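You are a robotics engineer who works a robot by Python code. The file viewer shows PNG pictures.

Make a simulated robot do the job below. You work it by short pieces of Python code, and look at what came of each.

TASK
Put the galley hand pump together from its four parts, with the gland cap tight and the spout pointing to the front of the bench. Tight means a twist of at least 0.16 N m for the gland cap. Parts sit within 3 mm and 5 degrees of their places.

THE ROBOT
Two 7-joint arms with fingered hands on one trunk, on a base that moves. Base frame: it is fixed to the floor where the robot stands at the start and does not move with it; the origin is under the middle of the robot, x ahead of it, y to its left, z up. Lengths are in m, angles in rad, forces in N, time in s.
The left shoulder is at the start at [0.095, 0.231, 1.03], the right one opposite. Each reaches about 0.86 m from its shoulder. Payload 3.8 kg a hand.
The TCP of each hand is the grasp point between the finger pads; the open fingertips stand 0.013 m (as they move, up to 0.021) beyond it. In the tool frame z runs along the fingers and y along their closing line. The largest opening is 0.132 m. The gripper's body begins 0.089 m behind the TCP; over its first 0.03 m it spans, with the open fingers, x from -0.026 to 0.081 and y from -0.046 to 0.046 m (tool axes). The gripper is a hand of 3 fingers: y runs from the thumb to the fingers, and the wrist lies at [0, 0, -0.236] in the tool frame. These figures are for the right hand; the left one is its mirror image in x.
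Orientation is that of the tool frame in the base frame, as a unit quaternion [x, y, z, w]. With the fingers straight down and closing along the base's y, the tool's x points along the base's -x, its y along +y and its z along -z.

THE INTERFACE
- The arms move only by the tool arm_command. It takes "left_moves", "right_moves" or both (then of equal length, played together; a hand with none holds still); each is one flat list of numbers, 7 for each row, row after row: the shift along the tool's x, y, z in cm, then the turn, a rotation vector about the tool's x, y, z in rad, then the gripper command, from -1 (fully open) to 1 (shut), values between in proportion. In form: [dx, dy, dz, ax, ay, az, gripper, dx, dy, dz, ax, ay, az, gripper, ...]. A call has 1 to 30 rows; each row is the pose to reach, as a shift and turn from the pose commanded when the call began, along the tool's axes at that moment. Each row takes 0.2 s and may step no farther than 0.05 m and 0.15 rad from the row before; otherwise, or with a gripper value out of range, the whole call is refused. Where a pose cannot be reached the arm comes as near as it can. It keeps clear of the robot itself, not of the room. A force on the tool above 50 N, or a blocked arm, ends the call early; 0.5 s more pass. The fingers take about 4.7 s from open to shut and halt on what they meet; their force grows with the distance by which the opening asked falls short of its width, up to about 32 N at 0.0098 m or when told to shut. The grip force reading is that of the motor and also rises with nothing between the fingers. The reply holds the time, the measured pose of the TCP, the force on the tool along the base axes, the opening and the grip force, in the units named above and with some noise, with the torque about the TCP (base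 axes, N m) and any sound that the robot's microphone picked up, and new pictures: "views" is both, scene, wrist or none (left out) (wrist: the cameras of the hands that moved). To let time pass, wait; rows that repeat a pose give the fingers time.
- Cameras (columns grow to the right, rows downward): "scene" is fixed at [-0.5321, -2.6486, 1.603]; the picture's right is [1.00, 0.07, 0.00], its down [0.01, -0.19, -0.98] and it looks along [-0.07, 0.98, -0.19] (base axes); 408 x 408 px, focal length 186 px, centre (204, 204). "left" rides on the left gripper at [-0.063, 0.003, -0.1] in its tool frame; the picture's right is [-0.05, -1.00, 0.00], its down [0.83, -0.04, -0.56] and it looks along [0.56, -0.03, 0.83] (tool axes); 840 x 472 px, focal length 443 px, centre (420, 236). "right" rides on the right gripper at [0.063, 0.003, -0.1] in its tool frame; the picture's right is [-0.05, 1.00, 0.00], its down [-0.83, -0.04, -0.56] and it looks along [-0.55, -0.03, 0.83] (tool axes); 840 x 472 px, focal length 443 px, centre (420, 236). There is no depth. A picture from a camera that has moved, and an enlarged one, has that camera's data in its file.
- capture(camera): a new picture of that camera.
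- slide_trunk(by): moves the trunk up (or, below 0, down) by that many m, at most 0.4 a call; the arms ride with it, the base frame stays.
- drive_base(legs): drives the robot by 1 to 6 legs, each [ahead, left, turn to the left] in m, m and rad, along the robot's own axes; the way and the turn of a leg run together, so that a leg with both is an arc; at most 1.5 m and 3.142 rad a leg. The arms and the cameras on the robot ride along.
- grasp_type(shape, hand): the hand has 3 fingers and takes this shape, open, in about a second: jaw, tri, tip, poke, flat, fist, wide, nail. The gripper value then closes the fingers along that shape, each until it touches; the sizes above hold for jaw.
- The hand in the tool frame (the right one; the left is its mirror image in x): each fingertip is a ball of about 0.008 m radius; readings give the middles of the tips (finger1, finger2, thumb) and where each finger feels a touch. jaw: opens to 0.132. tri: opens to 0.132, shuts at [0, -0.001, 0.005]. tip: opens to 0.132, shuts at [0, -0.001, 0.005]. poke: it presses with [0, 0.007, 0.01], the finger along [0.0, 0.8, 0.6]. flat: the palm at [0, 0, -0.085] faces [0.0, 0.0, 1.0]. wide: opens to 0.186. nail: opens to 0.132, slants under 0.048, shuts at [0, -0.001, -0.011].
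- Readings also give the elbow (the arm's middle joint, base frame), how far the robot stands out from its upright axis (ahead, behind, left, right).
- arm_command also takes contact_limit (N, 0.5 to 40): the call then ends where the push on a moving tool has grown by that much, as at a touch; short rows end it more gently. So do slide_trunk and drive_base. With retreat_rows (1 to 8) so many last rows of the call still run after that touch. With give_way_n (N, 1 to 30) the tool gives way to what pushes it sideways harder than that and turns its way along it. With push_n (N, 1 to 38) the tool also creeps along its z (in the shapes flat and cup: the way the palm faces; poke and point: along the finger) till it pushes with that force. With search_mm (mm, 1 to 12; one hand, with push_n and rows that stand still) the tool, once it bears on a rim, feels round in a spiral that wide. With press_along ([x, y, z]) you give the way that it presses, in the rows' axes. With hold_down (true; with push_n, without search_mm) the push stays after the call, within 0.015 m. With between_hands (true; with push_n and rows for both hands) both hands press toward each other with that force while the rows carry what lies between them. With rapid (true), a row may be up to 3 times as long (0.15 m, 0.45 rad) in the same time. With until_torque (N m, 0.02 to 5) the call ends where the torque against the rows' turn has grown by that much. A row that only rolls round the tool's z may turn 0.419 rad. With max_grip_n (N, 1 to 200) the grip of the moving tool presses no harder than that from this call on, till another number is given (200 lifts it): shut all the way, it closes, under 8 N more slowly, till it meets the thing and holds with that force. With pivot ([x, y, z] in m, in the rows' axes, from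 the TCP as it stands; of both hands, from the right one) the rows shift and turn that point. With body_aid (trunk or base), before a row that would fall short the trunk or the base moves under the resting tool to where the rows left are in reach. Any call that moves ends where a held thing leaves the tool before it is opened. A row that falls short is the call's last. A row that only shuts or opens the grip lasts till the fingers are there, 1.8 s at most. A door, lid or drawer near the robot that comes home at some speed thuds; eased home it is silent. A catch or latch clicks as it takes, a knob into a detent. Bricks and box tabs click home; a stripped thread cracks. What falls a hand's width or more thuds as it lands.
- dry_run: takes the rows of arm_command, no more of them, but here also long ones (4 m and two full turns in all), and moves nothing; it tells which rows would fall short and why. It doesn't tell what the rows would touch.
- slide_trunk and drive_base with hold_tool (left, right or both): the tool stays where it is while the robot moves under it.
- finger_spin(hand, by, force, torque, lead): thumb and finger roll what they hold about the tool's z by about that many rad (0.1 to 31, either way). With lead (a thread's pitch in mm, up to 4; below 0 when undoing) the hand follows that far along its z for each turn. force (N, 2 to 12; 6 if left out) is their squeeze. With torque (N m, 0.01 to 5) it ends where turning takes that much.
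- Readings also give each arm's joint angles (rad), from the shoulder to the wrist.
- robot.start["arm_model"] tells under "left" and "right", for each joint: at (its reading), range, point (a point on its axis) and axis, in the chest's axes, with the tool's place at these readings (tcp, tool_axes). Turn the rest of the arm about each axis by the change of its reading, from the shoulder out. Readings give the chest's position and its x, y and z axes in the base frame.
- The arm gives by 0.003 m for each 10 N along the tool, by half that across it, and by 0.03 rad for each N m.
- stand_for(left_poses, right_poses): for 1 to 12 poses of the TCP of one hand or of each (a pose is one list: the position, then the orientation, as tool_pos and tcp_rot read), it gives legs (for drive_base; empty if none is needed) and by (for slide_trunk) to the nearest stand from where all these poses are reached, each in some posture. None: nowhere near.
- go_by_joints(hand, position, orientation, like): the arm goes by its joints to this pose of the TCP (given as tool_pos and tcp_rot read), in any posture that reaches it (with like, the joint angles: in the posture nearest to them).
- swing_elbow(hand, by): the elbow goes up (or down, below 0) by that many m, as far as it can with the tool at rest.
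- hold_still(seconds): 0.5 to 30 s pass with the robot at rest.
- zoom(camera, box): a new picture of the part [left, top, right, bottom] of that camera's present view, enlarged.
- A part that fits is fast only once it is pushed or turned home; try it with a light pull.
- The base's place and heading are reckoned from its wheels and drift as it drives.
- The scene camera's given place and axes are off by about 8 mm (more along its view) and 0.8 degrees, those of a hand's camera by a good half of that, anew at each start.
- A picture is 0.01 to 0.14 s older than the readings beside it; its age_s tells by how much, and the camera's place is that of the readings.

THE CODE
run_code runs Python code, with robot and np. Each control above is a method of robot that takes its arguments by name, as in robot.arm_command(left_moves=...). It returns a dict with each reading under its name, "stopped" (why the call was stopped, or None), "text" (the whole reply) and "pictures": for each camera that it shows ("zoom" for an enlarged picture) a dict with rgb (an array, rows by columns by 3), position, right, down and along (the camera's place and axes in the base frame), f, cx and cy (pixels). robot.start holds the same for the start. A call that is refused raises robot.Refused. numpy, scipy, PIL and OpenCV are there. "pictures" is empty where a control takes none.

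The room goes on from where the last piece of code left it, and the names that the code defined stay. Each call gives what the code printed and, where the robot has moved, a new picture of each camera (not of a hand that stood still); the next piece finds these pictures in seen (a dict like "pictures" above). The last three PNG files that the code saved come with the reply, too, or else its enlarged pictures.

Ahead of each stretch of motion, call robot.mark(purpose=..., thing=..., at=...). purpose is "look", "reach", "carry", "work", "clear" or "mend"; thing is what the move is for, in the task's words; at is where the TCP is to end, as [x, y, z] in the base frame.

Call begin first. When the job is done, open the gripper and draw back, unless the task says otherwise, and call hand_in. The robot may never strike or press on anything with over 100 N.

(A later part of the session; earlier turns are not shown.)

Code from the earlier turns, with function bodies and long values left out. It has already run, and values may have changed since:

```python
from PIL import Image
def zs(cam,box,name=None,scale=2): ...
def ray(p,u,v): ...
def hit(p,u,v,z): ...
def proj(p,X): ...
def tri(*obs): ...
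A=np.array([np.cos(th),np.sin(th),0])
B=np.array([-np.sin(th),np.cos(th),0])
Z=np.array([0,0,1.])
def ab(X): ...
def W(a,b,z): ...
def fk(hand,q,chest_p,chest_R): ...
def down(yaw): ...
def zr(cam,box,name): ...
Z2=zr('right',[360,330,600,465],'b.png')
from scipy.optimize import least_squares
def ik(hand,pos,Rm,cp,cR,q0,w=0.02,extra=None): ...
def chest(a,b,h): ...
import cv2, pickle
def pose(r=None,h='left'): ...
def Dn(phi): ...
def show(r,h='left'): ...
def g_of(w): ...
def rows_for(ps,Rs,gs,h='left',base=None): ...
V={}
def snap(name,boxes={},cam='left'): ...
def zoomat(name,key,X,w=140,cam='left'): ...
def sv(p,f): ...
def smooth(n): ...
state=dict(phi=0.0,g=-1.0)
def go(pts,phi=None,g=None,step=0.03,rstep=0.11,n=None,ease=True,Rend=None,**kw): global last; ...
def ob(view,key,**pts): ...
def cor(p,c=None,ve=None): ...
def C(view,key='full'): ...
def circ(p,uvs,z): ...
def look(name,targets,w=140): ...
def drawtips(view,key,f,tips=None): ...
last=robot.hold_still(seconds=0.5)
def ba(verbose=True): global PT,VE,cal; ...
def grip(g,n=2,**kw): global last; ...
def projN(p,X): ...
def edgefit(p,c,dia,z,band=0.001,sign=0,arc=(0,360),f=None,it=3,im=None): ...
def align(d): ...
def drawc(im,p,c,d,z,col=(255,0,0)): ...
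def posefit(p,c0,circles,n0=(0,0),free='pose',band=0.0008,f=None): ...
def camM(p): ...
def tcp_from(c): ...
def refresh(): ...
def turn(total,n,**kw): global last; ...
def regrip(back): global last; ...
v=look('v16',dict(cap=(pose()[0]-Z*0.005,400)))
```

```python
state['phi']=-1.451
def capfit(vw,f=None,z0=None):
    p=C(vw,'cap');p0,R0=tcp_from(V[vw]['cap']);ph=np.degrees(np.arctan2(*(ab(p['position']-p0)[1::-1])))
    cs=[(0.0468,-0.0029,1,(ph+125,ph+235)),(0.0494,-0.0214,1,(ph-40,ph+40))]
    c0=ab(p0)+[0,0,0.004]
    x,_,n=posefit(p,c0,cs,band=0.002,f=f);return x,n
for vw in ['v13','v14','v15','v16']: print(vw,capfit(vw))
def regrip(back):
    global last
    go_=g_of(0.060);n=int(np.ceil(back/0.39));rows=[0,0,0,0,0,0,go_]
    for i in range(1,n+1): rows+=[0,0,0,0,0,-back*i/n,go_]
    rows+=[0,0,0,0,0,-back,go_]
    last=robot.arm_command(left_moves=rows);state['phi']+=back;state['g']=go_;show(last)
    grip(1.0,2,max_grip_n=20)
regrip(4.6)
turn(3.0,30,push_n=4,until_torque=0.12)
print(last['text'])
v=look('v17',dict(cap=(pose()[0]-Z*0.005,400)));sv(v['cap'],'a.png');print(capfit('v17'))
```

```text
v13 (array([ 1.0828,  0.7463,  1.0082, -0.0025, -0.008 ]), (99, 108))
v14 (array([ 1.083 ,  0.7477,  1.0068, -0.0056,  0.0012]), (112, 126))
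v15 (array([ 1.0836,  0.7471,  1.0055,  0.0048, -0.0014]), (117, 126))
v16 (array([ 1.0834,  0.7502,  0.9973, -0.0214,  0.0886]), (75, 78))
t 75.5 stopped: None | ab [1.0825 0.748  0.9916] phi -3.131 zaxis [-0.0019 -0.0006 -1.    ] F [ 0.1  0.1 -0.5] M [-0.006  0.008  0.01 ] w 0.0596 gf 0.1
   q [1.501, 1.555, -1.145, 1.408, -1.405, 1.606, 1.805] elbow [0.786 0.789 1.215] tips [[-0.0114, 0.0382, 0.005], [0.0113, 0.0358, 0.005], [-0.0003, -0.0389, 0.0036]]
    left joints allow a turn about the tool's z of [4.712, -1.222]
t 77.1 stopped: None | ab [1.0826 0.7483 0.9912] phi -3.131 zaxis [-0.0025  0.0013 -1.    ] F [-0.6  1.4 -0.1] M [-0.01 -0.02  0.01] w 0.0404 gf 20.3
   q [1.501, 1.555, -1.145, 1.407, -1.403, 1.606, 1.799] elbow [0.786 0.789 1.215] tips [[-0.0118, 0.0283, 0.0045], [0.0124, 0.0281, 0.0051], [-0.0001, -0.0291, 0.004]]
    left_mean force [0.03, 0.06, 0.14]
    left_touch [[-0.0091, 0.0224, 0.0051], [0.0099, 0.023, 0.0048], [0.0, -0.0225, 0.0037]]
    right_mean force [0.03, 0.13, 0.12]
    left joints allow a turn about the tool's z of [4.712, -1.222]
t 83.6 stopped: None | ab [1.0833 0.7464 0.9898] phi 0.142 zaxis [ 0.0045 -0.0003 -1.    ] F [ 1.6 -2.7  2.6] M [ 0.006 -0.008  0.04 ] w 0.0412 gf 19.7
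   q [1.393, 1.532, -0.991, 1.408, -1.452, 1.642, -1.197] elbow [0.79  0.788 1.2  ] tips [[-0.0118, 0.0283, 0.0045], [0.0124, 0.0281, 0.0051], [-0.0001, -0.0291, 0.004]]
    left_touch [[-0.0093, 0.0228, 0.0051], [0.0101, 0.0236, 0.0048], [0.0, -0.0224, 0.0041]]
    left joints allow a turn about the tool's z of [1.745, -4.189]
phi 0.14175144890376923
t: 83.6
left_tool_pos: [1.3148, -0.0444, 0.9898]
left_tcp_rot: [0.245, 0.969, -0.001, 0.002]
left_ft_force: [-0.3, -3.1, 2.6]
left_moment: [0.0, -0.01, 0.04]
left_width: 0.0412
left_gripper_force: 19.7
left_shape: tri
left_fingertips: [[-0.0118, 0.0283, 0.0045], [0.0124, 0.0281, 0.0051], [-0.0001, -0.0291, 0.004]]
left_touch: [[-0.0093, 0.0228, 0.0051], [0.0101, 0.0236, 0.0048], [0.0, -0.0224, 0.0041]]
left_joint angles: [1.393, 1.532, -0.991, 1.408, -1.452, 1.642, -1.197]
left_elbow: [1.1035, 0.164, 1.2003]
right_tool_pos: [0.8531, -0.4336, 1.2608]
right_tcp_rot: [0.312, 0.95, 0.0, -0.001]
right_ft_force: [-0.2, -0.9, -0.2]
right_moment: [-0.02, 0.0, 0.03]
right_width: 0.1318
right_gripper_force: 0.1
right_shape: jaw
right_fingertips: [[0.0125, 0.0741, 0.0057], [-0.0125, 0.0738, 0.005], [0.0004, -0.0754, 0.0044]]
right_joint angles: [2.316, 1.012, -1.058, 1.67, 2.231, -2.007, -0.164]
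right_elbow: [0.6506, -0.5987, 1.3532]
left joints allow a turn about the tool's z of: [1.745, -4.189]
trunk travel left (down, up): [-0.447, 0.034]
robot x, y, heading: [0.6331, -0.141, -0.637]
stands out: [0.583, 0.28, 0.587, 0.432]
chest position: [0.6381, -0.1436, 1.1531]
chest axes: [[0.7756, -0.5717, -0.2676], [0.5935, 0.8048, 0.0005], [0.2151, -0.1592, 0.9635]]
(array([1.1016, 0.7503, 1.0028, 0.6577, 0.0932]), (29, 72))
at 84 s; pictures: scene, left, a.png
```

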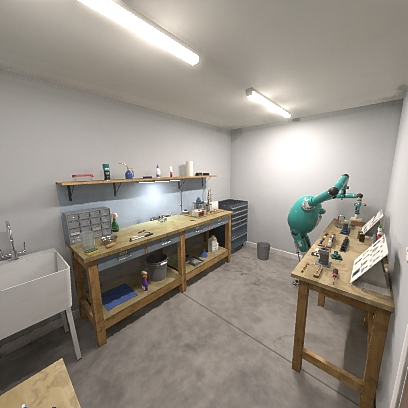

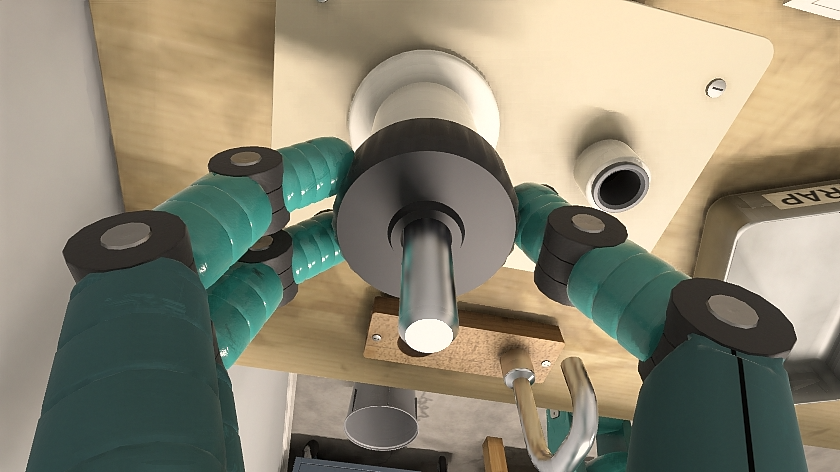

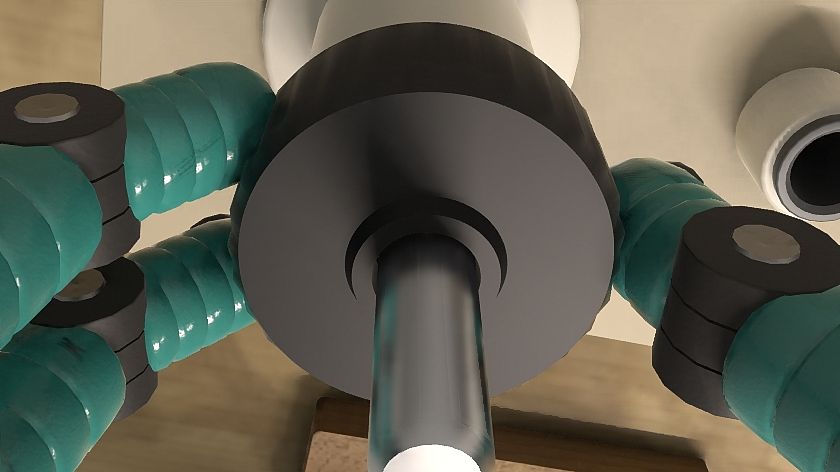

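```python
V['v17']['socket']=robot.zoom(camera='left',box=[500,70,760,216])['pictures']['zoom']
V['v17']['spout']=robot.zoom(camera='left',box=[360,326,620,472])['pictures']['zoom']
turn(1.65,18,push_n=4,until_torque=0.12)
v=look('v18',dict(cap=(pose()[0]-Z*0.0,440)));sv(v['cap'],'a.png')
```

```text
t 87.6 stopped: None | ab [1.0821 0.747  0.9887] phi -1.506 zaxis [ 0.0036 -0.0017 -1.    ] F [-0.5 -1.   3. ] M [0.006 0.042 0.03 ] w 0.0412 gf 19.5
   q [1.344, 1.525, -0.922, 1.414, -1.473, 1.662, -2.84] elbow [0.787 0.788 1.195] tips [[-0.0118, 0.0283, 0.0045], [0.0124, 0.0281, 0.0051], [-0.0001, -0.0291, 0.004]]
    left_touch [[-0.0088, 0.0229, 0.005], [0.0099, 0.023, 0.0046], [-0.0006, -0.0226, 0.004]]
    left joints allow a turn about the tool's z of [0.175, -5.76]
phi -1.505697804108909
at 88 s; pictures: scene, left, a.png
```

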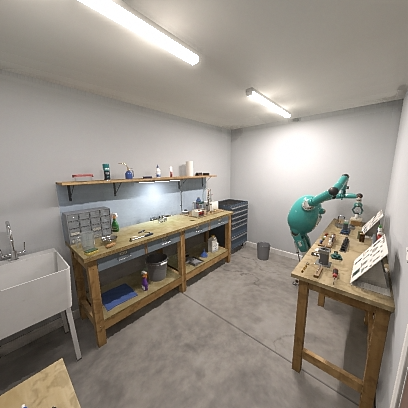

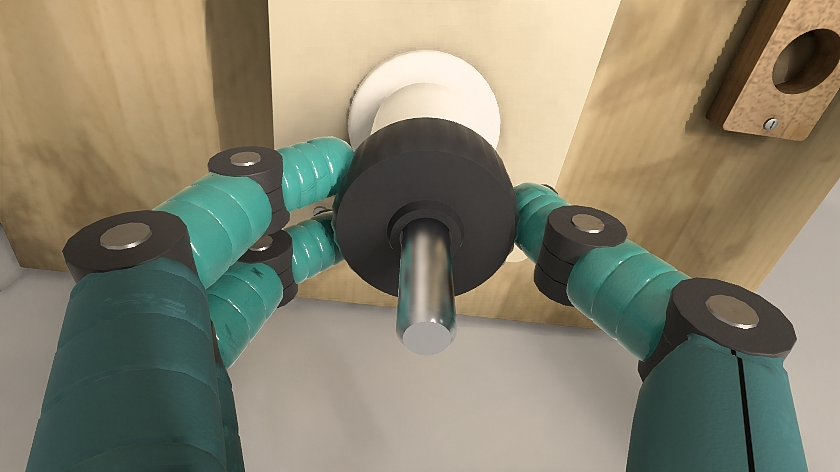

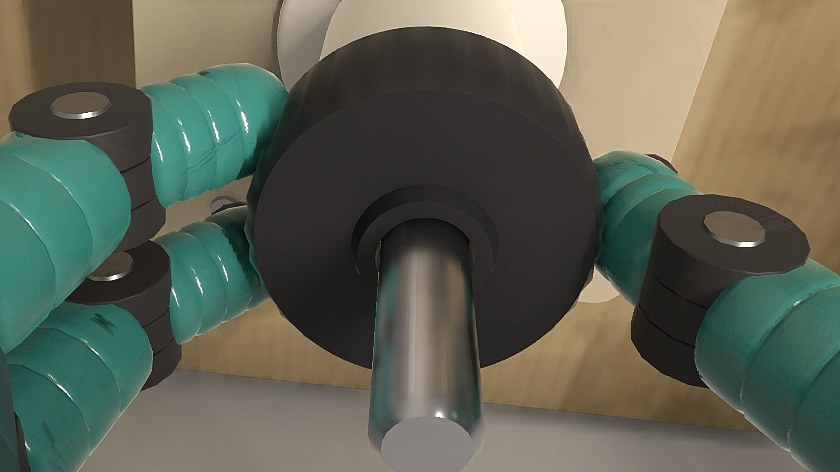

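```python
def zbydia(p,uv,z0,D,**kw):
    z=z0
    for i in range(3):
        c=ab(hit(p,*uv,z));c2,d,n=edgefit(p,c,D,z,**kw);uv=proj(p,W(*c2,z));z=p['position'][2]-(p['position'][2]-z)*D/d
    return ab(hit(p,*uv,z)),n
for vw,uv,nv in [('v13',(427,287),109),('v14',(427,295),111),('v15',(428,299),110.5),('v16',(431,314),111.5),('v17',(429,335),118),('v18',(426,337),118)]:
    p=C(vw,'full');X,n=zbydia(p,uv,1.035,0.00926,band=0.0005)
    pc_=C(vw,'cap');p0,R0=tcp_from(V[vw]['cap']);ph=np.degrees(np.arctan2(*(ab(pc_['position']-p0)[1::-1])))
    # cap's lower edge, relative to the camera
    zb=pc_['position'][2]-0.121+(nv-109)*0.0007
    o=ab(hit(p,426,nv,zb-pc_['position'][2]+p['position'][2]));o[:2]-=0.0247*np.array([np.cos(np.radians(ph)),np.sin(np.radians(ph))])
    Y,m=zbydia(pc_,proj(pc_,W(*o)),zb,0.0494,band=0.001,sign=1,arc=(ph-55,ph+55))
    print(vw,'rod',X,n,'cap bottom',Y,m,'diff',(X[2]-p['position'][2])-(Y[2]-pc_['position'][2]))
```

```text
v13 rod [1.0828 0.7462 1.0347] 71 cap bottom [1.0827 0.7462 0.9875] 90 diff 0.04722929059304537
v14 rod [1.0829 0.748  1.0347] 70 cap bottom [1.0831 0.7479 0.9859] 90 diff 0.048771330311579986
v15 rod [1.0836 0.7467 1.0348] 52 cap bottom [1.0835 0.7471 0.9844] 90 diff 0.050408690837921766
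v16 rod [1.0838 0.7475 1.0336] 54 cap bottom [1.084  0.7474 0.9811] 89 diff 0.05250349609599325
v17 rod [1.0855 0.7481 1.0349] 89 cap bottom [1.0848 0.7481 0.9801] 86 diff 0.05482593891550058
v18 rod [1.0837 0.7461 1.0338] 52 cap bottom [1.0836 0.7461 0.9789] 87 diff 0.054902289750573985
at 88 s; pictures: none, as the robot has not moved
```

```python
def regrip(back,up=0.0):
    global last
    go_=g_of(0.060);n=int(np.ceil(back/0.39));rows=[0,0,0,0,0,0,go_]
    for i in range(1,n+1): rows+=[0,0,-100*up*min(1,i/4),0,0,-back*i/n,go_]
    rows+=[0,0,-100*up,0,0,-back,go_]
    last=robot.arm_command(left_moves=rows);state['phi']+=back;state['g']=go_;show(last)
    grip(1.0,2,max_grip_n=20)
regrip(5.7,0.006)
turn(3.3,30,push_n=3,until_torque=0.12)
print(last['text'][-400:])
```

```text
t 92.4 stopped: None | ab [1.0828 0.7497 0.9929] phi -2.085 zaxis [-0.0002  0.0028 -1.    ] F [-1.  -0.2 -0.5] M [0.032 0.024 0.   ] w 0.0598 gf 0.1
   q [1.407, 1.536, -1.009, 1.408, -1.45, 1.648, 2.857] elbow [0.785 0.789 1.205] tips [[-0.0114, 0.038, 0.0043], [0.0113, 0.0362, 0.005], [-0.0004, -0.0379, 0.0044]]
    left joints allow a turn about the tool's z of [5.76, -0.175]
t 93.8 stopped: None | ab [1.0829 0.7499 0.9926] phi -2.087 zaxis [-0.0002  0.0028 -1.    ] F [-0.6  0.6  0.8] M [-0.012 -0.034  0.   ] w 0.0423 gf 20.0
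   q [1.407, 1.538, -1.007, 1.408, -1.45, 1.646, 2.854] elbow [0.785 0.789 1.205] tips [[-0.0118, 0.0286, 0.0053], [0.0124, 0.0276, 0.0048], [0.0004, -0.0289, 0.004]]
    left_mean force [0.1, 0.12, 0.19]
    left_touch [[-0.0108, 0.0238, 0.0051], [0.0092, 0.024, 0.0052], [-0.0009, -0.0228, 0.0043]]
    right_mean force [-0.15, -0.15, -0.24]
    left joints allow a turn about the tool's z of [5.76, -0.175]
t 99.4 stopped: stopped in row 26 (left hand): the torque grew by the amount asked; the commanded pose is now the measured one | ab [1.0847 0.7468 0.9914] phi 1.566 zaxis [ 0.0027 -0.0036 -1.    ] F [ 2.7  0.4 -0.1] M [ 0.05  0.05 -0.2 ] w 0.0416 gf 20.0
   q [1.337, 1.513, -0.902, 1.405, -1.482, 1.674, 0.229] elbow [0.789 0.786 1.193] tips [[-0.0124, 0.028, 0.0052], [0.0124, 0.0276, 0.0048], [0.0004, -0.0289, 0.004]]
    left_touch [[-0.0101, 0.0228, 0.0046], [0.009, 0.0232, 0.0059], [0.0007, -0.023, 0.004]]
    left joints allow a turn about the tool's z of [3.142, -2.793]
    stopped in row 26 (left hand) the torque grew by the amount asked; the commanded pose is now the measured one
phi 1.56612450548565
 z of: [3.142, -2.793]
trunk travel left (down, up): [-0.449, 0.033]
robot x, y, heading: [0.6332, -0.1409, -0.637]
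stands out: [0.566, 0.28, 0.587, 0.43]
chest position: [0.637, -0.1435, 1.1522]
chest axes: [[0.7758, -0.572, -0.2665], [0.5933, 0.8049, -0.0003], [0.2147, -0.1579, 0.9638]]
stopped in row 26 (left hand): the torque grew by the amount asked; the commanded pose is now the measured one
at 99 s; pictures: scene, left
```

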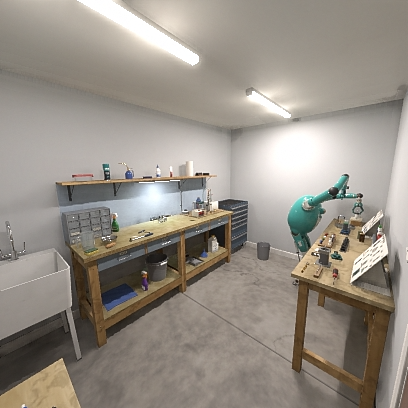

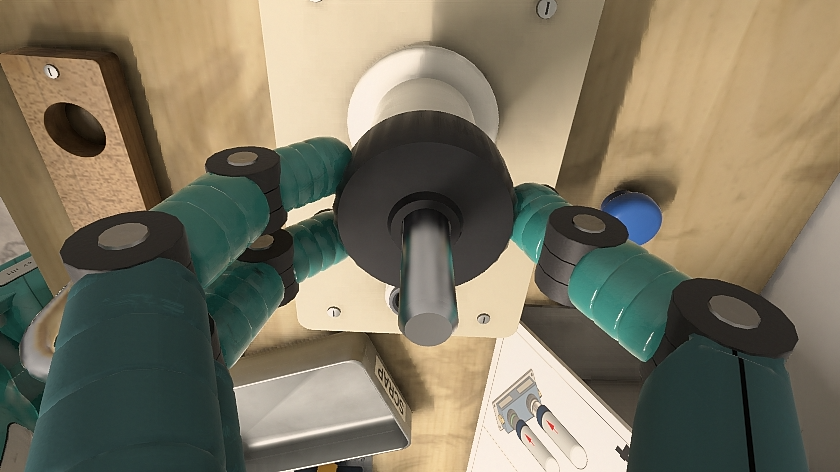

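```python
v=look('v19',dict(knob=(W(1.22,0.675,0.86),140)))
for i in range(8):
    turn(0.05 if i<2 else 0.035,2)
    if last['left_moment'][2]>0.24: break
ms=[]
for i in range(2):
    last=robot.hold_still(seconds=0.5);ms.append(last['left_moment'][2])
print(ms);print(last['text'])
```

```text
t 100.1 stopped: None | ab [1.0849 0.7463 0.9915] phi 1.515 zaxis [-0.0009 -0.0018 -1.    ] F [ 0.5 -0.8 -0.1] M [0.002 0.014 0.01 ] w 0.0416 gf 20.3
   q [1.337, 1.511, -0.901, 1.401, -1.484, 1.679, 0.178] elbow [0.791 0.786 1.193] tips [[-0.012, 0.0285, 0.0051], [0.0124, 0.0276, 0.0048], [0.0004, -0.0289, 0.004]]
    left_touch [[-0.0097, 0.024, 0.0052], [0.0087, 0.0219, 0.005], [0.0, -0.0227, 0.0042]]
    left joints allow a turn about the tool's z of [3.142, -2.793]
phi 1.5151340938400242
t 100.8 stopped: None | ab [1.0847 0.7462 0.9913] phi 1.473 zaxis [-0.0012 -0.0062 -1.    ] F [-0.6 -4.4  1.1] M [-0.036  0.048  0.28 ] w 0.0416 gf 20.0
   q [1.335, 1.511, -0.899, 1.4, -1.482, 1.679, 0.136] elbow [0.791 0.788 1.191] tips [[-0.012, 0.0285, 0.0051], [0.0124, 0.0276, 0.0048], [0.0004, -0.0289, 0.004]]
    left_touch [[-0.0102, 0.024, 0.0047], [0.0089, 0.0229, 0.006], [-0.0013, -0.0228, 0.0042]]
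    left joints allow a turn about the tool's z of [3.142, -2.793]
phi 1.4730896578864046
[0.22, 0.24]
t: 101.8
left_tool_pos: [1.3157, -0.0454, 0.9913]
left_tcp_rot: [-0.406, 0.914, -0.001, -0.003]
left_ft_force: [-3.1, -2.8, 2.4]
left_mean force: [-2.35, -3.39, 1.64]
left_moment: [0.0, 0.03, 0.24]
left_width: 0.0416
left_gripper_force: 19.2
left_shape: tri
left_fingertips: [[-0.012, 0.0285, 0.0051], [0.0124, 0.0276, 0.0048], [0.0004, -0.0289, 0.004]]
left_touch: [[-0.0103, 0.0244, 0.0048], [0.009, 0.0225, 0.0053], [-0.0014, -0.0225, 0.0034]]
left_joint angles: [1.335, 1.51, -0.899, 1.4, -1.482, 1.679, 0.134]
left_elbow: [1.1043, 0.1634, 1.1911]
right_tool_pos: [0.8533, -0.4335, 1.2607]
right_tcp_rot: [0.312, 0.95, 0.0, -0.001]
right_ft_force: [0.3, 0.0, 0.6]
right_mean force: [-0.01, -0.18, 0.27]
right_moment: [0.0, 0.04, 0.01]
right_width: 0.1318
right_gripper_force: 0.0
right_shape: jaw
right_fingertips: [[0.0125, 0.0741, 0.0057], [-0.0125, 0.0738, 0.005], [0.0004, -0.0754, 0.0044]]
right_joint angles: [2.314, 1.012, -1.059, 1.672, 2.231, -2.007, -0.164]
right_elbow: [0.6506, -0.5987, 1.3532]
trunk travel left (down, up): [-0.449, 0.033]
robot x, y, heading: [0.6332, -0.1409, -0.637]
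stands out: [0.566, 0.28, 0.585, 0.431]
chest position: [0.6369, -0.1433, 1.153]
chest axes: [[0.7759, -0.572, -0.2662], [0.5935, 0.8048, 0.0004], [0.214, -0.1583, 0.9639]]
at 102 s; pictures: scene, left, 149_zoom.png
```

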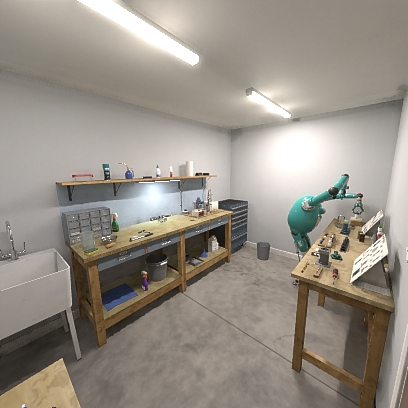

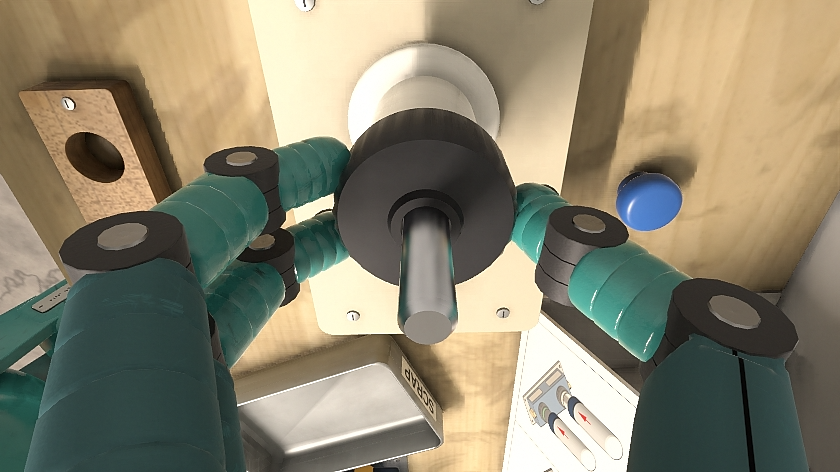

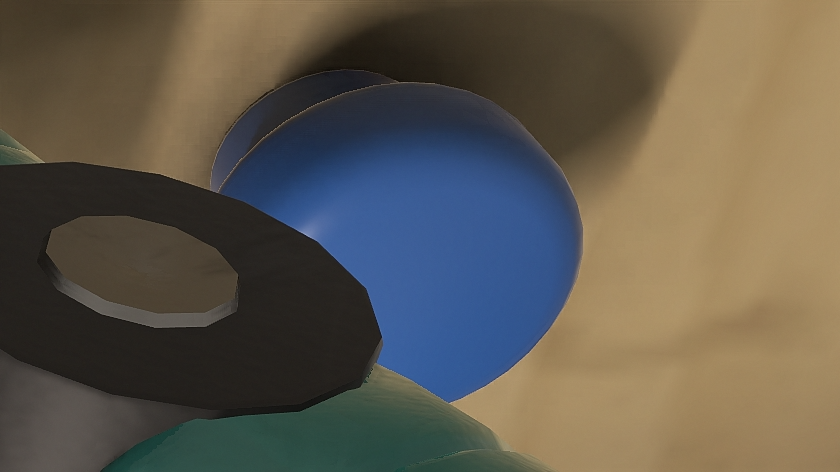

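```python
v=look('v20',dict(knob=(W(1.22,0.675,0.86),140)))
def blue(p):
    im=p['rgb'].astype(int);m=((im[...,2]-im[...,0])>25).astype(np.uint8)
    n,l,st,ce=cv2.connectedComponentsWithStats(m);i=1+st[1:,4].argmax();return ce[i],st[i],(l==i)
for k in ['v11','v12','v20']: print(k,blue(V[k]['knob'])[:2])
X,e=tri((C('v12','knob'),*blue(V['v12']['knob'])[0]),(C('v20','knob'),*blue(V['v20']['knob'])[0]),(C('v1','pump'),235,355));print(ab(X),e)
sv(V['v20']['knob'],'a.png');sv(V['v12']['knob'],'b.png');sv(V['v17']['spout'],'c.png')
```

```text
v11 (array([409.4885,  94.9844]), array([  207,     0,   383,   226, 66901], dtype=int32))
v12 (array([427.2821, 154.5953]), array([   190,      0,    465,    349, 129509], dtype=int32))
v20 (array([393.5736, 281.4943]), array([  197,   132,   395,   311, 97024], dtype=int32))
[1.218  0.669  0.8627] [0.0004553710586193315, 0.00010918153753263622, 0.0004184860372110845]
at 102 s; pictures: a.png, b.png, c.png
```

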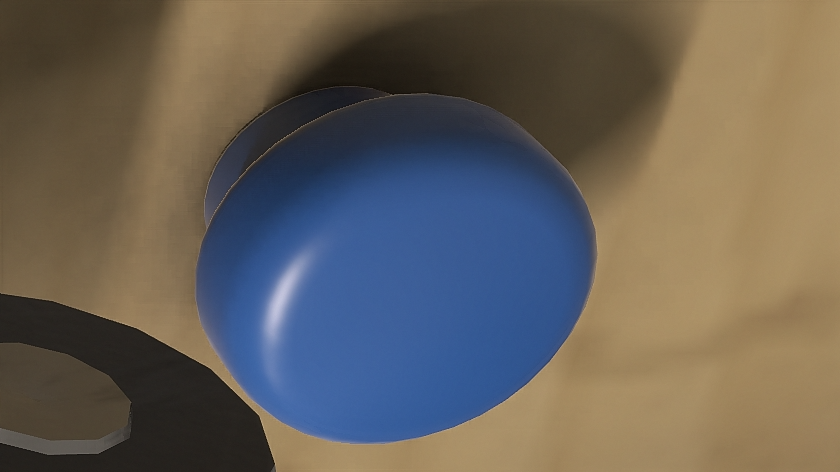

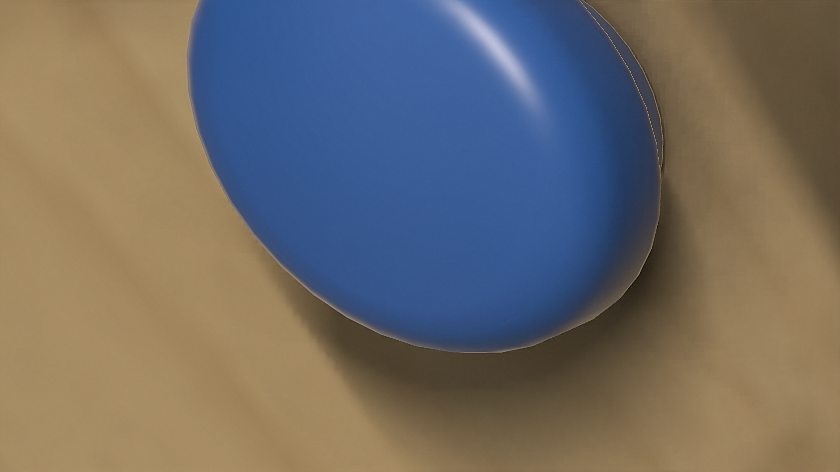

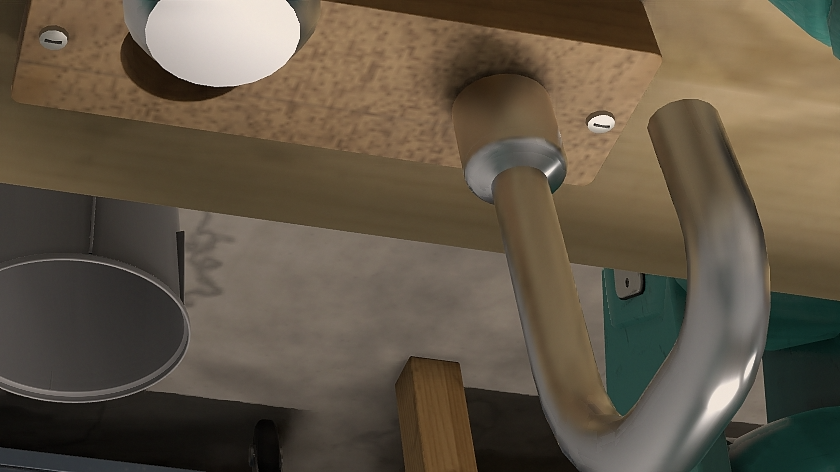

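```python
KN=ab(X)
print(ab(hit(C('v20'),541,316,0.845)),ab(hit(C('v20'),522,420,0.845)))
ps=[W(1.084,0.747,1.06),W(1.15,0.71,1.065),W(1.218,0.669,1.0),W(1.218,0.669,0.868)]
print(robot.dry_run(left_moves=rows_for(ps,[Dn(1.47)]*4,[0.2]*4))['text'])
robot.mark(purpose='clear',thing='gland cap',at=list(W(1.084,0.747,1.06)))
grip(g_of(0.058),1)
robot.mark(purpose='reach',thing='knob',at=list(W(1.218,0.669,0.868)))
go([(1.084,0.747,1.07),(1.16,0.705,1.07),(1.218,0.669,1.0),(1.218,0.669,0.905)],phi=1.47,g=g_of(0.052),n=15)
v=look('v21',dict(knob=(W(*KN),260)));sv(v['knob'],'a.png')
```

```text
[1.1686 0.5599 0.845 ] [1.1654 0.4228 0.845 ]
every row is in reach
left fingertips at the last pose, as now bent (base frame): [[1.363, -0.158, 0.862], [1.348, -0.176, 0.862], [1.398, -0.206, 0.864]]
t 103.0 stopped: None | ab [1.0856 0.7484 0.9907] phi 1.467 zaxis [-0.002  -0.0035 -1.    ] F [-0.1 -0.7  0.3] M [ 0.032 -0.026  0.   ] w 0.0572 gf 0.0
   q [1.333, 1.511, -0.899, 1.4, -1.484, 1.677, 0.127] elbow [0.791 0.788 1.191] tips [[-0.0121, 0.0361, 0.0039], [0.0117, 0.0361, 0.0051], [0.0004, -0.038, 0.0039]]
    left_mean force [-1.11, -1.33, 0.79]
    right_mean force [0.04, 0.07, 0.03]
    left joints allow a turn about the tool's z of [3.142, -2.793]
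t 106.5 stopped: None | ab [1.2165 0.667  0.9048] phi 1.469 zaxis [ 0.0062 -0.0012 -1.    ] F [-0.  -0.5 -0.4] M [-0.02  0.01  0.03] w 0.0518 gf 0.0
   q [1.51, 0.953, -1.004, 0.752, -1.723, 1.595, 0.002] elbow [0.917 0.669 1.14 ] tips [[-0.0115, 0.0335, 0.0057], [0.0122, 0.0341, 0.005], [-0.0002, -0.0349, 0.0041]]
    left joints allow a turn about the tool's z of [2.967, -2.967]
at 106 s; pictures: scene, left, a.png
```

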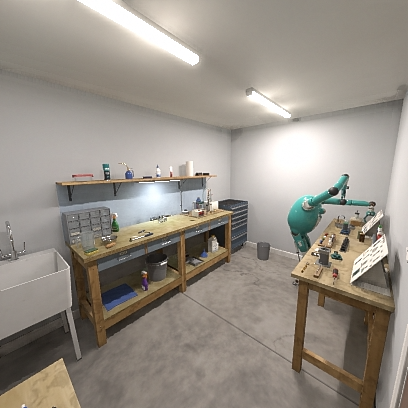

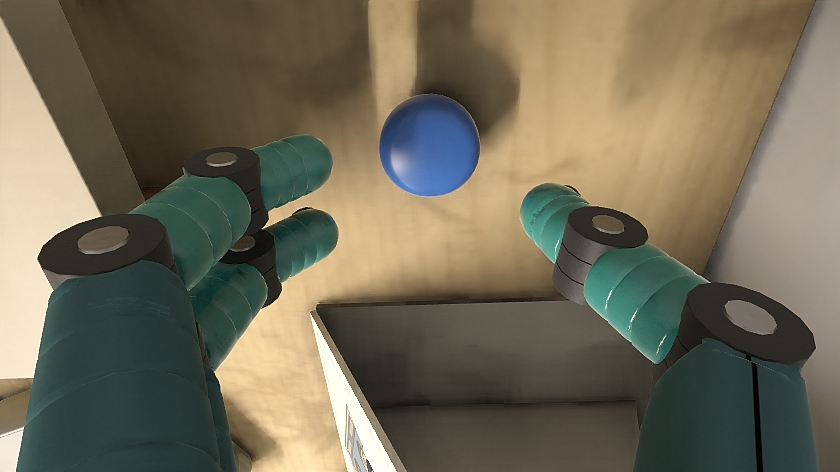

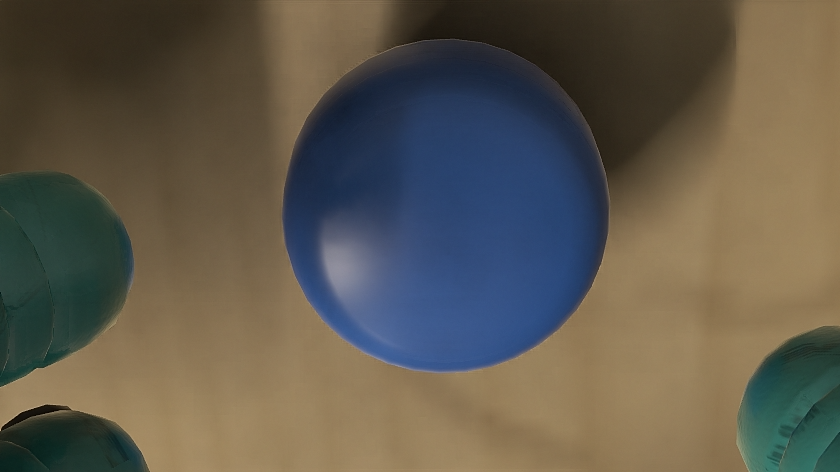

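```python
X,e=tri((C('v21','knob'),446,205.5),(C('v20','knob'),396,268.5));print(ab(X),e)
def support_res(x,planes):
    c=W(*x[:3]);Rk,h,rc=x[3:6];out=[]
    for o,n in planes:
        s=(Rk-rc)*np.hypot(n[0],n[1])+(h-rc)*abs(n[2])+rc
        out.append((c-o)@n+s)
    return np.array(out)
def tplane(p,uv,nrm):
    t=np.array([-nrm[1],nrm[0]],float);o,d1=ray(p,*uv);_,d2=ray(p,*(np.array(uv)+10*t));n=np.cross(d1,d2);n/=np.linalg.norm(n)
    if n@ray(p,*(np.array(uv)+10*np.array(nrm)))[1]<0:n=-n
    return o,n
PL=[]
for vw,key,L in [('v21','knob',[((283,213),(-1,0)),((609,213),(1,0)),((446,39),(0,-1)),((446,372),(0,1))]),('v20','knob',[((195,280),(-1,0)),((597,255),(1,0)),((425,93),(0,-1)),((375,444),(0,1))]),('v12','knob',[((187,70),(-1,0)),((661,190),(1,0)),((480,353),(0,1))]),('v1','pump',[((182,354),(-1,0)),((287,350),(1,0)),((235,398),(0,1))])]:
    PL+=[tplane(C(vw,key),*l) for l in L]
so=least_squares(support_res,[*ab(X),0.017,0.01,0.008],args=(PL,),x_scale=0.001);print(so.x,so.fun);KS=so.x
print('stem',circ(C('v20','knob'),[(204,205),(222,155),(270,108),(345,86),(385,93)],0.840))
Image.fromarray(Z2['rgb'][170:290,120:250]).resize((780,720),Image.BICUBIC).save('a.png')
```

```text
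[1.2188 0.6701 0.8614] [0.00045413529474678274, 0.0004541352947467784]
[1.219  0.6684 0.8592 0.018  0.0102 0.0076] [-0.0002  0.0001 -0.0007  0.0005  0.0003 -0.0005  0.0003 -0.0004  0.0001
 -0.0001  0.0005 -0.0002  0.0002  0.    ]
stem (array([1.2197, 0.6678]), np.float64(0.02363), np.float64(8e-05))
at 106 s; pictures: a.png
```

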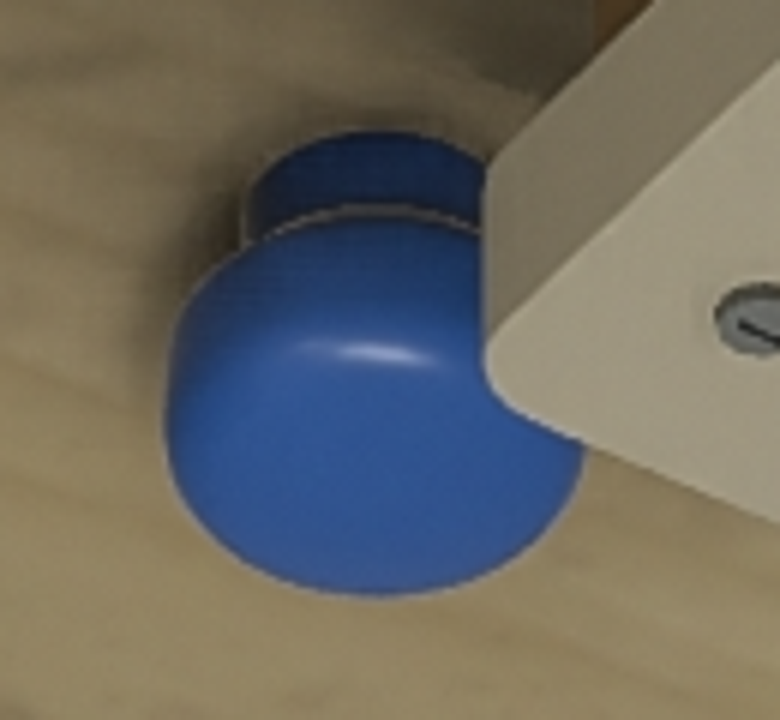

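```python
refresh()
go([(1.2200,0.6692,0.865)],g=g_of(0.047),n=5)
grip(1.0,2,max_grip_n=18)
v=look('v22',dict(knob=(W(*KS[:3]),340)));sv(v['knob'],'a.png')
```

```text
now [1.2175 0.6689 0.9062] [ 0.0028 -0.0001 -1.    ]
t 108.0 stopped: None | ab [1.2192 0.6674 0.8658] phi 1.467 zaxis [ 0.0035 -0.002  -1.    ] F [ 0.1  0.2 -0.7] M [-0.024 -0.018  0.01 ] w 0.0465 gf 0.0
   q [1.466, 0.904, -1.014, 0.689, -1.731, 1.524, -0.03] elbow [0.918 0.661 1.118] tips [[-0.0117, 0.0317, 0.005], [0.012, 0.0318, 0.005], [0.0006, -0.0319, 0.0048]]
    left joints allow a turn about the tool's z of [2.967, -2.967]
t 109.4 stopped: None | ab [1.219  0.6675 0.8656] phi 1.469 zaxis [ 0.0035 -0.002  -1.    ] F [ 0.1 -0.3 -0.1] M [-0.032  0.026  0.03 ] w 0.0287 gf 18.3
   q [1.464, 0.904, -1.014, 0.693, -1.731, 1.522, -0.028] elbow [0.919 0.662 1.121] tips [[-0.0114, 0.0237, 0.0046], [0.0122, 0.022, 0.0043], [-0.0001, -0.022, 0.0041]]
    left_mean force [0.05, -0.06, -0.02]
    left_touch [[-0.0097, 0.0173, 0.0054], [0.0087, 0.0173, 0.0043], [-0.0009, -0.0165, 0.0039]]
    right_mean force [-0.01, 0.0, 0.14]
    left joints allow a turn about the tool's z of [2.967, -2.967]
at 109 s; pictures: scene, left, a.png
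```

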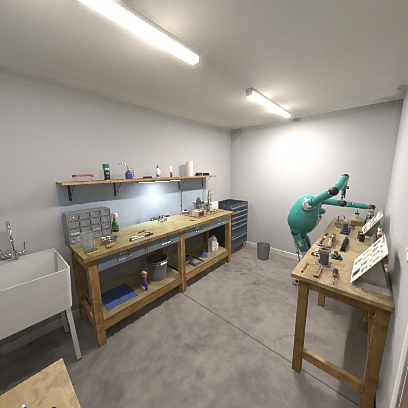

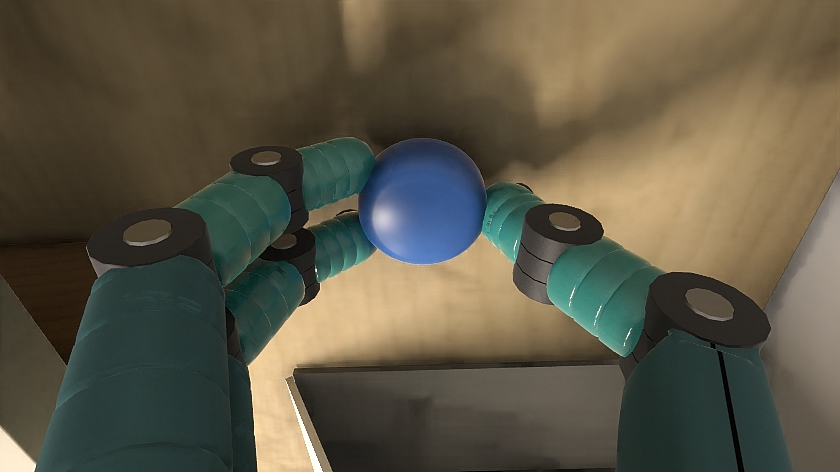

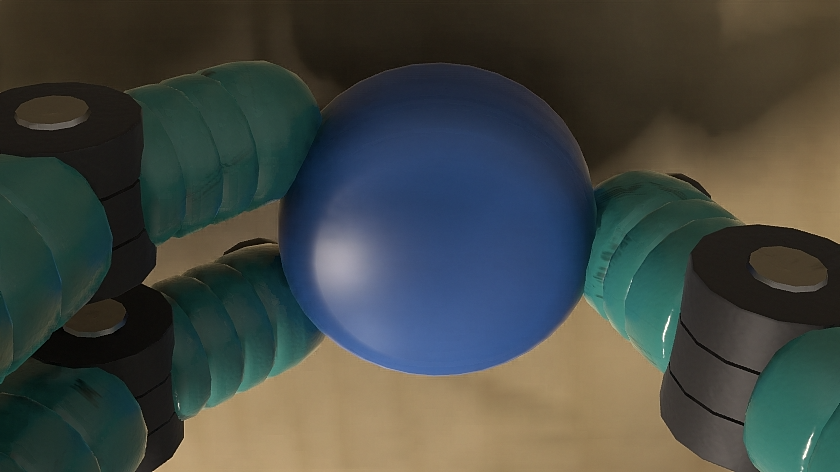

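```python
robot.mark(purpose='carry',thing='knob',at=list(W(1.0835,0.748,1.045)))
go([(1.219,0.6675,0.98),(1.18,0.69,1.09),(1.0838,0.7485,1.073)],phi=np.pi,n=17)
v=look('v23',dict(knob=(pose()[0]-Z*0.005,340),cap=(W(1.0835,0.7475,0.995),260),plate=(W(1.0835,0.7475,0.925),480)));sv(v['knob'],'a.png');sv(v['cap'],'b.png');sv(v['plate'],'c.png');refresh()
```

```text
t 113.3 stopped: None | ab [1.0842 0.747  1.072 ] phi 3.140 zaxis [-0.0051  0.0026 -1.    ] F [0.1 0.9 0.1] M [-0.024 -0.018 -0.04 ] w 0.0286 gf 17.7
   q [1.604, 1.522, -1.016, 1.312, -1.442, 1.834, 1.773] elbow [0.799 0.775 1.232] tips [[-0.0114, 0.0237, 0.0046], [0.0122, 0.022, 0.0043], [-0.0001, -0.022, 0.0041]]
    left_touch [[-0.0088, 0.0176, 0.0053], [0.0088, 0.0172, 0.0047], [-0.0013, -0.0157, 0.004]]
    left joints allow a turn about the tool's z of [4.712, -1.222]
now [1.083  0.7465 1.0713] [-0.0055  0.0002 -1.    ]
at 113 s; pictures: scene, left, a.png, b.png, c.png
```

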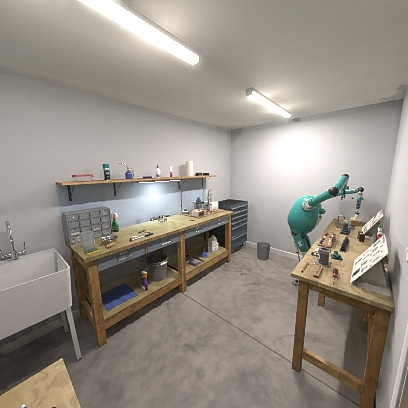

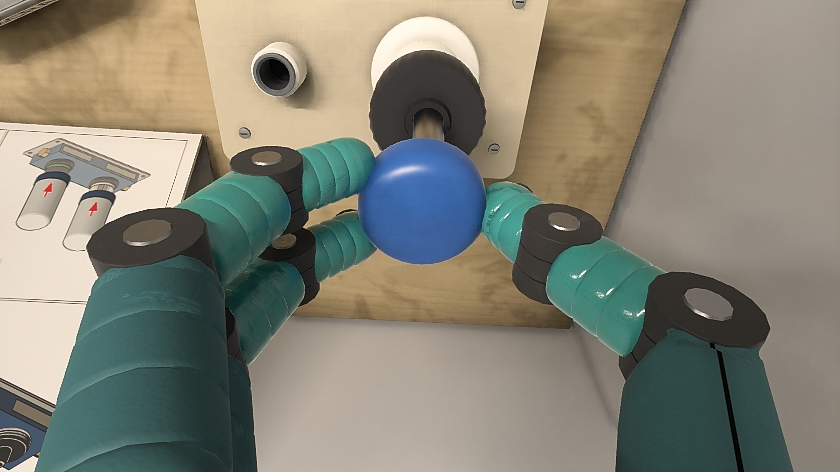

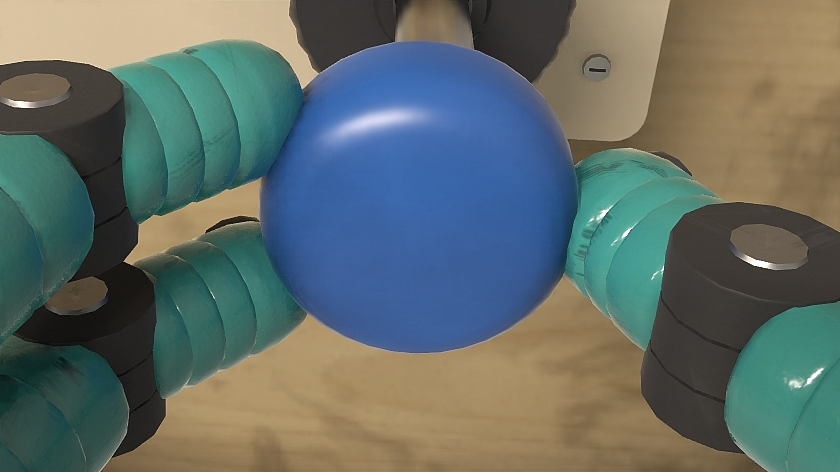

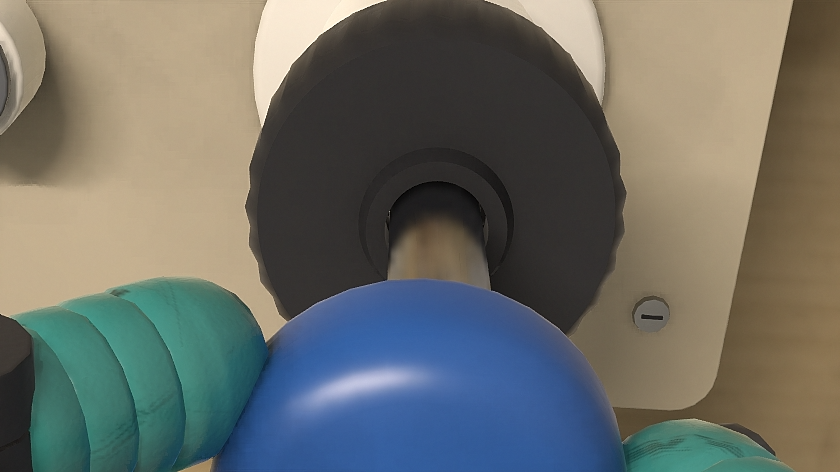

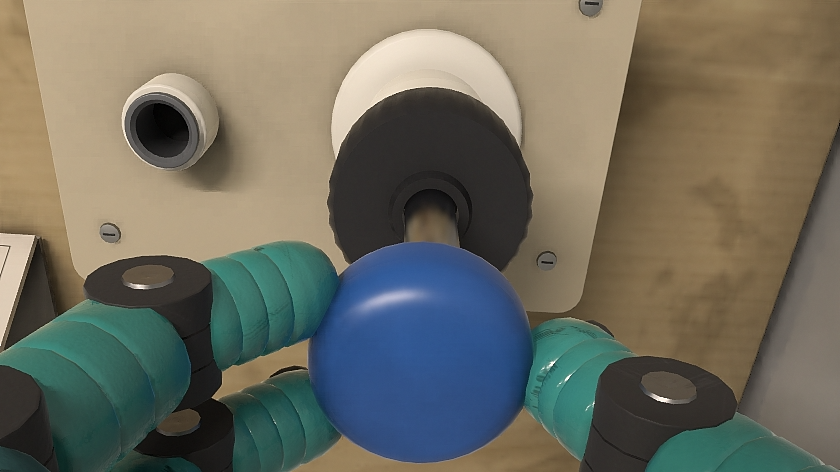

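```python
p=C('v23','plate');t0=ab(tcp_from(V['v23']['plate'])[0])
k=ab(hit(p,421,352,t0[2]-0.0056));h=ab(hit(p,430.5,217.5,0.999));print(t0,k,h,k-t0,h-k)
p=C('v23','cap');t0=ab(tcp_from(V['v23']['cap'])[0]);print(t0,circ(p,[(385,228),(488,232),(436,181)],0.999),edgefit(p,h,0.049,0.995,band=0.001,sign=1,arc=(30,100)))
p=C('v22','knob');t0=ab(tcp_from(V['v22']['knob'])[0]);print(t0,ab(hit(p,437.5,219,t0[2]-0.0056))-t0)
```

```text
[1.083  0.7465 1.0713] [1.082  0.7448 1.0657] [1.0829 0.7475 0.999 ] [-0.001  -0.0016 -0.0056] [ 0.001   0.0027 -0.0667]
[1.083  0.7465 1.0713] (array([1.0827, 0.7475]), np.float64(0.01313), np.float64(0.0)) (array([1.0815, 0.7471]), np.float64(0.04955), 43)
[1.2204 0.6681 0.8659] [-0.0014  0.0011 -0.0056]
at 113 s; pictures: none, as the robot has not moved
```

```python
go([(1.0838,0.7491,1.066),(1.0838,0.7491,1.036)],n=12,ease=False,contact_limit=5)
print(last['text'][-330:])
v=look('v24',dict(knob=(pose()[0]-Z*0.015,400)));sv(v['knob'],'a.png')
```

```text
t 116.0 stopped: stopped in row 11 (left hand): the force on the tool changed by as much as was asked; the commanded pose now lies on the row's line, as far along as the tool got | ab [1.0852 0.7497 1.0457] phi -3.135 zaxis [ 0.0025  0.0051 -1.    ] F [-0.6 -1.6 -1.1] M [-0.044 -0.008 -0.02 ] w 0.0287 gf 17.7
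   q [1.543, 1.536, -1.021, 1.349, -1.44, 1.765, 1.787] elbow [0.796 0.78  1.223] tips [[-0.0124, 0.022, 0.0044], [0.0118, 0.021, 0.005], [-0.0001, -0.022, 0.0041]]
    left_touch [[-0.0101, 0.0174, 0.0046], [0.0098, 0.0171, 0.0047], [-0.0016, -0.0168, 0.0037]]
    left joints allow a turn about the tool's z of [4.712, -1.222]
    heard snap
    stopped in row 11 (left hand) the force on the tool changed by as much as was asked; the commanded pose now lies on the row's line, as far along as the tool got
, 0.28, 0.581, 0.431]
chest position: [0.6368, -0.1445, 1.153]
chest axes: [[0.7754, -0.5718, -0.2681], [0.5935, 0.8048, 0.0001], [0.2157, -0.1592, 0.9634]]
heard: snap
stopped in row 11 (left hand): the force on the tool changed by as much as was asked; the commanded pose now lies on the row's line, as far along as the tool got
at 116 s; pictures: scene, left, a.png
```

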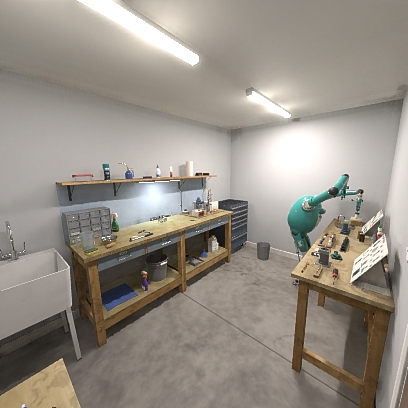

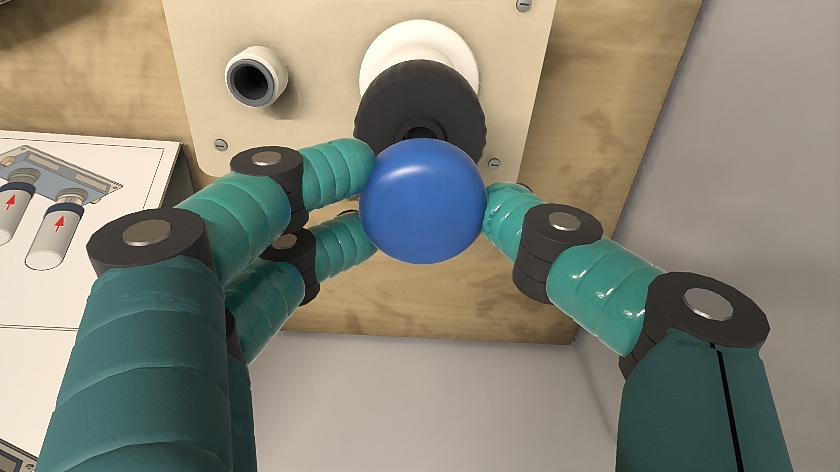

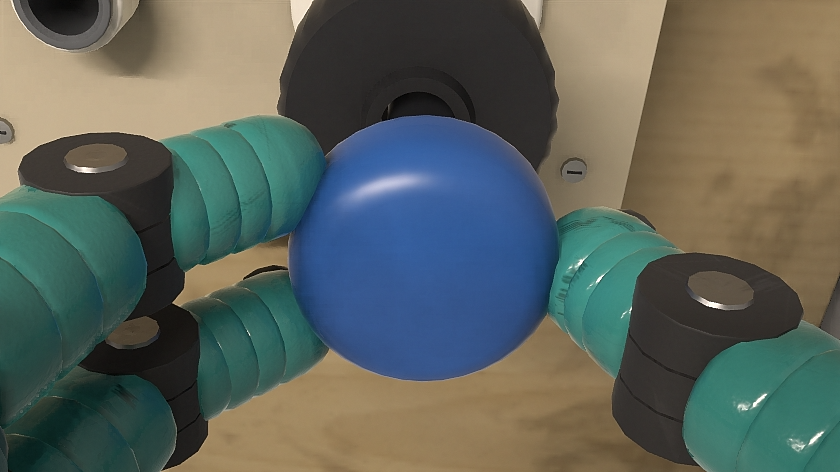

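```python
robot.mark(purpose='work',thing='knob',at=list(W(1.0838,0.749,1.045)))
last=robot.arm_command(left_moves=[0,0,0,0,0,0,1.0]*6,push_n=12);show(last)
zk=pose()[0][2]
last=robot.arm_command(left_moves=[0,0,-0.4,0,0,0,1.0, 0,0,-0.8,0,0,0,1.0]+[0,0,-1.1,0,0,0,1.0]*7,contact_limit=16);show(last)
```

```text
t 117.4 stopped: None | ab [1.0852 0.7492 1.0454] phi -3.135 zaxis [ 0.0095  0.0032 -1.    ] F [-0.1 -1.6 11. ] M [-0.078  0.005  0.   ] w 0.0291 gf 18.4
   q [1.534, 1.538, -1.018, 1.347, -1.438, 1.754, 1.782] elbow [0.794 0.781 1.22 ] tips [[-0.0124, 0.022, 0.0044], [0.0118, 0.021, 0.005], [-0.0001, -0.022, 0.0041]]
    left_mean force [-1.87, -0.62, 10.45]
    left_touch [[-0.0101, 0.0176, 0.0046], [0.0081, 0.0171, 0.0047], [-0.001, -0.0159, 0.004]]
    right_mean force [-0.09, 0.12, 0.11]
    left joints allow a turn about the tool's z of [4.712, -1.222]
t 119.4 stopped: None | ab [1.085  0.7508 1.0509] phi -3.135 zaxis [ 0.0038  0.0013 -1.    ] F [-0.7 -1.1 -0.8] M [-0.1    0.001  0.03 ] w 0.0289 gf 17.6
   q [1.548, 1.534, -1.016, 1.34, -1.442, 1.775, 1.782] elbow [0.793 0.781 1.222] tips [[-0.0121, 0.0225, 0.0051], [0.0118, 0.021, 0.005], [-0.0001, -0.022, 0.0041]]
    left_mean force [-1.29, -0.84, -0.51]
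    left_touch [[-0.0087, 0.0179, 0.0045], [0.0094, 0.0173, 0.005], [-0.0014, -0.0158, 0.0035]]
    right_mean force [-0.04, 0.04, -0.16]
    left joints allow a turn about the tool's z of [4.712, -1.222]
at 119 s; pictures: scene, left
```

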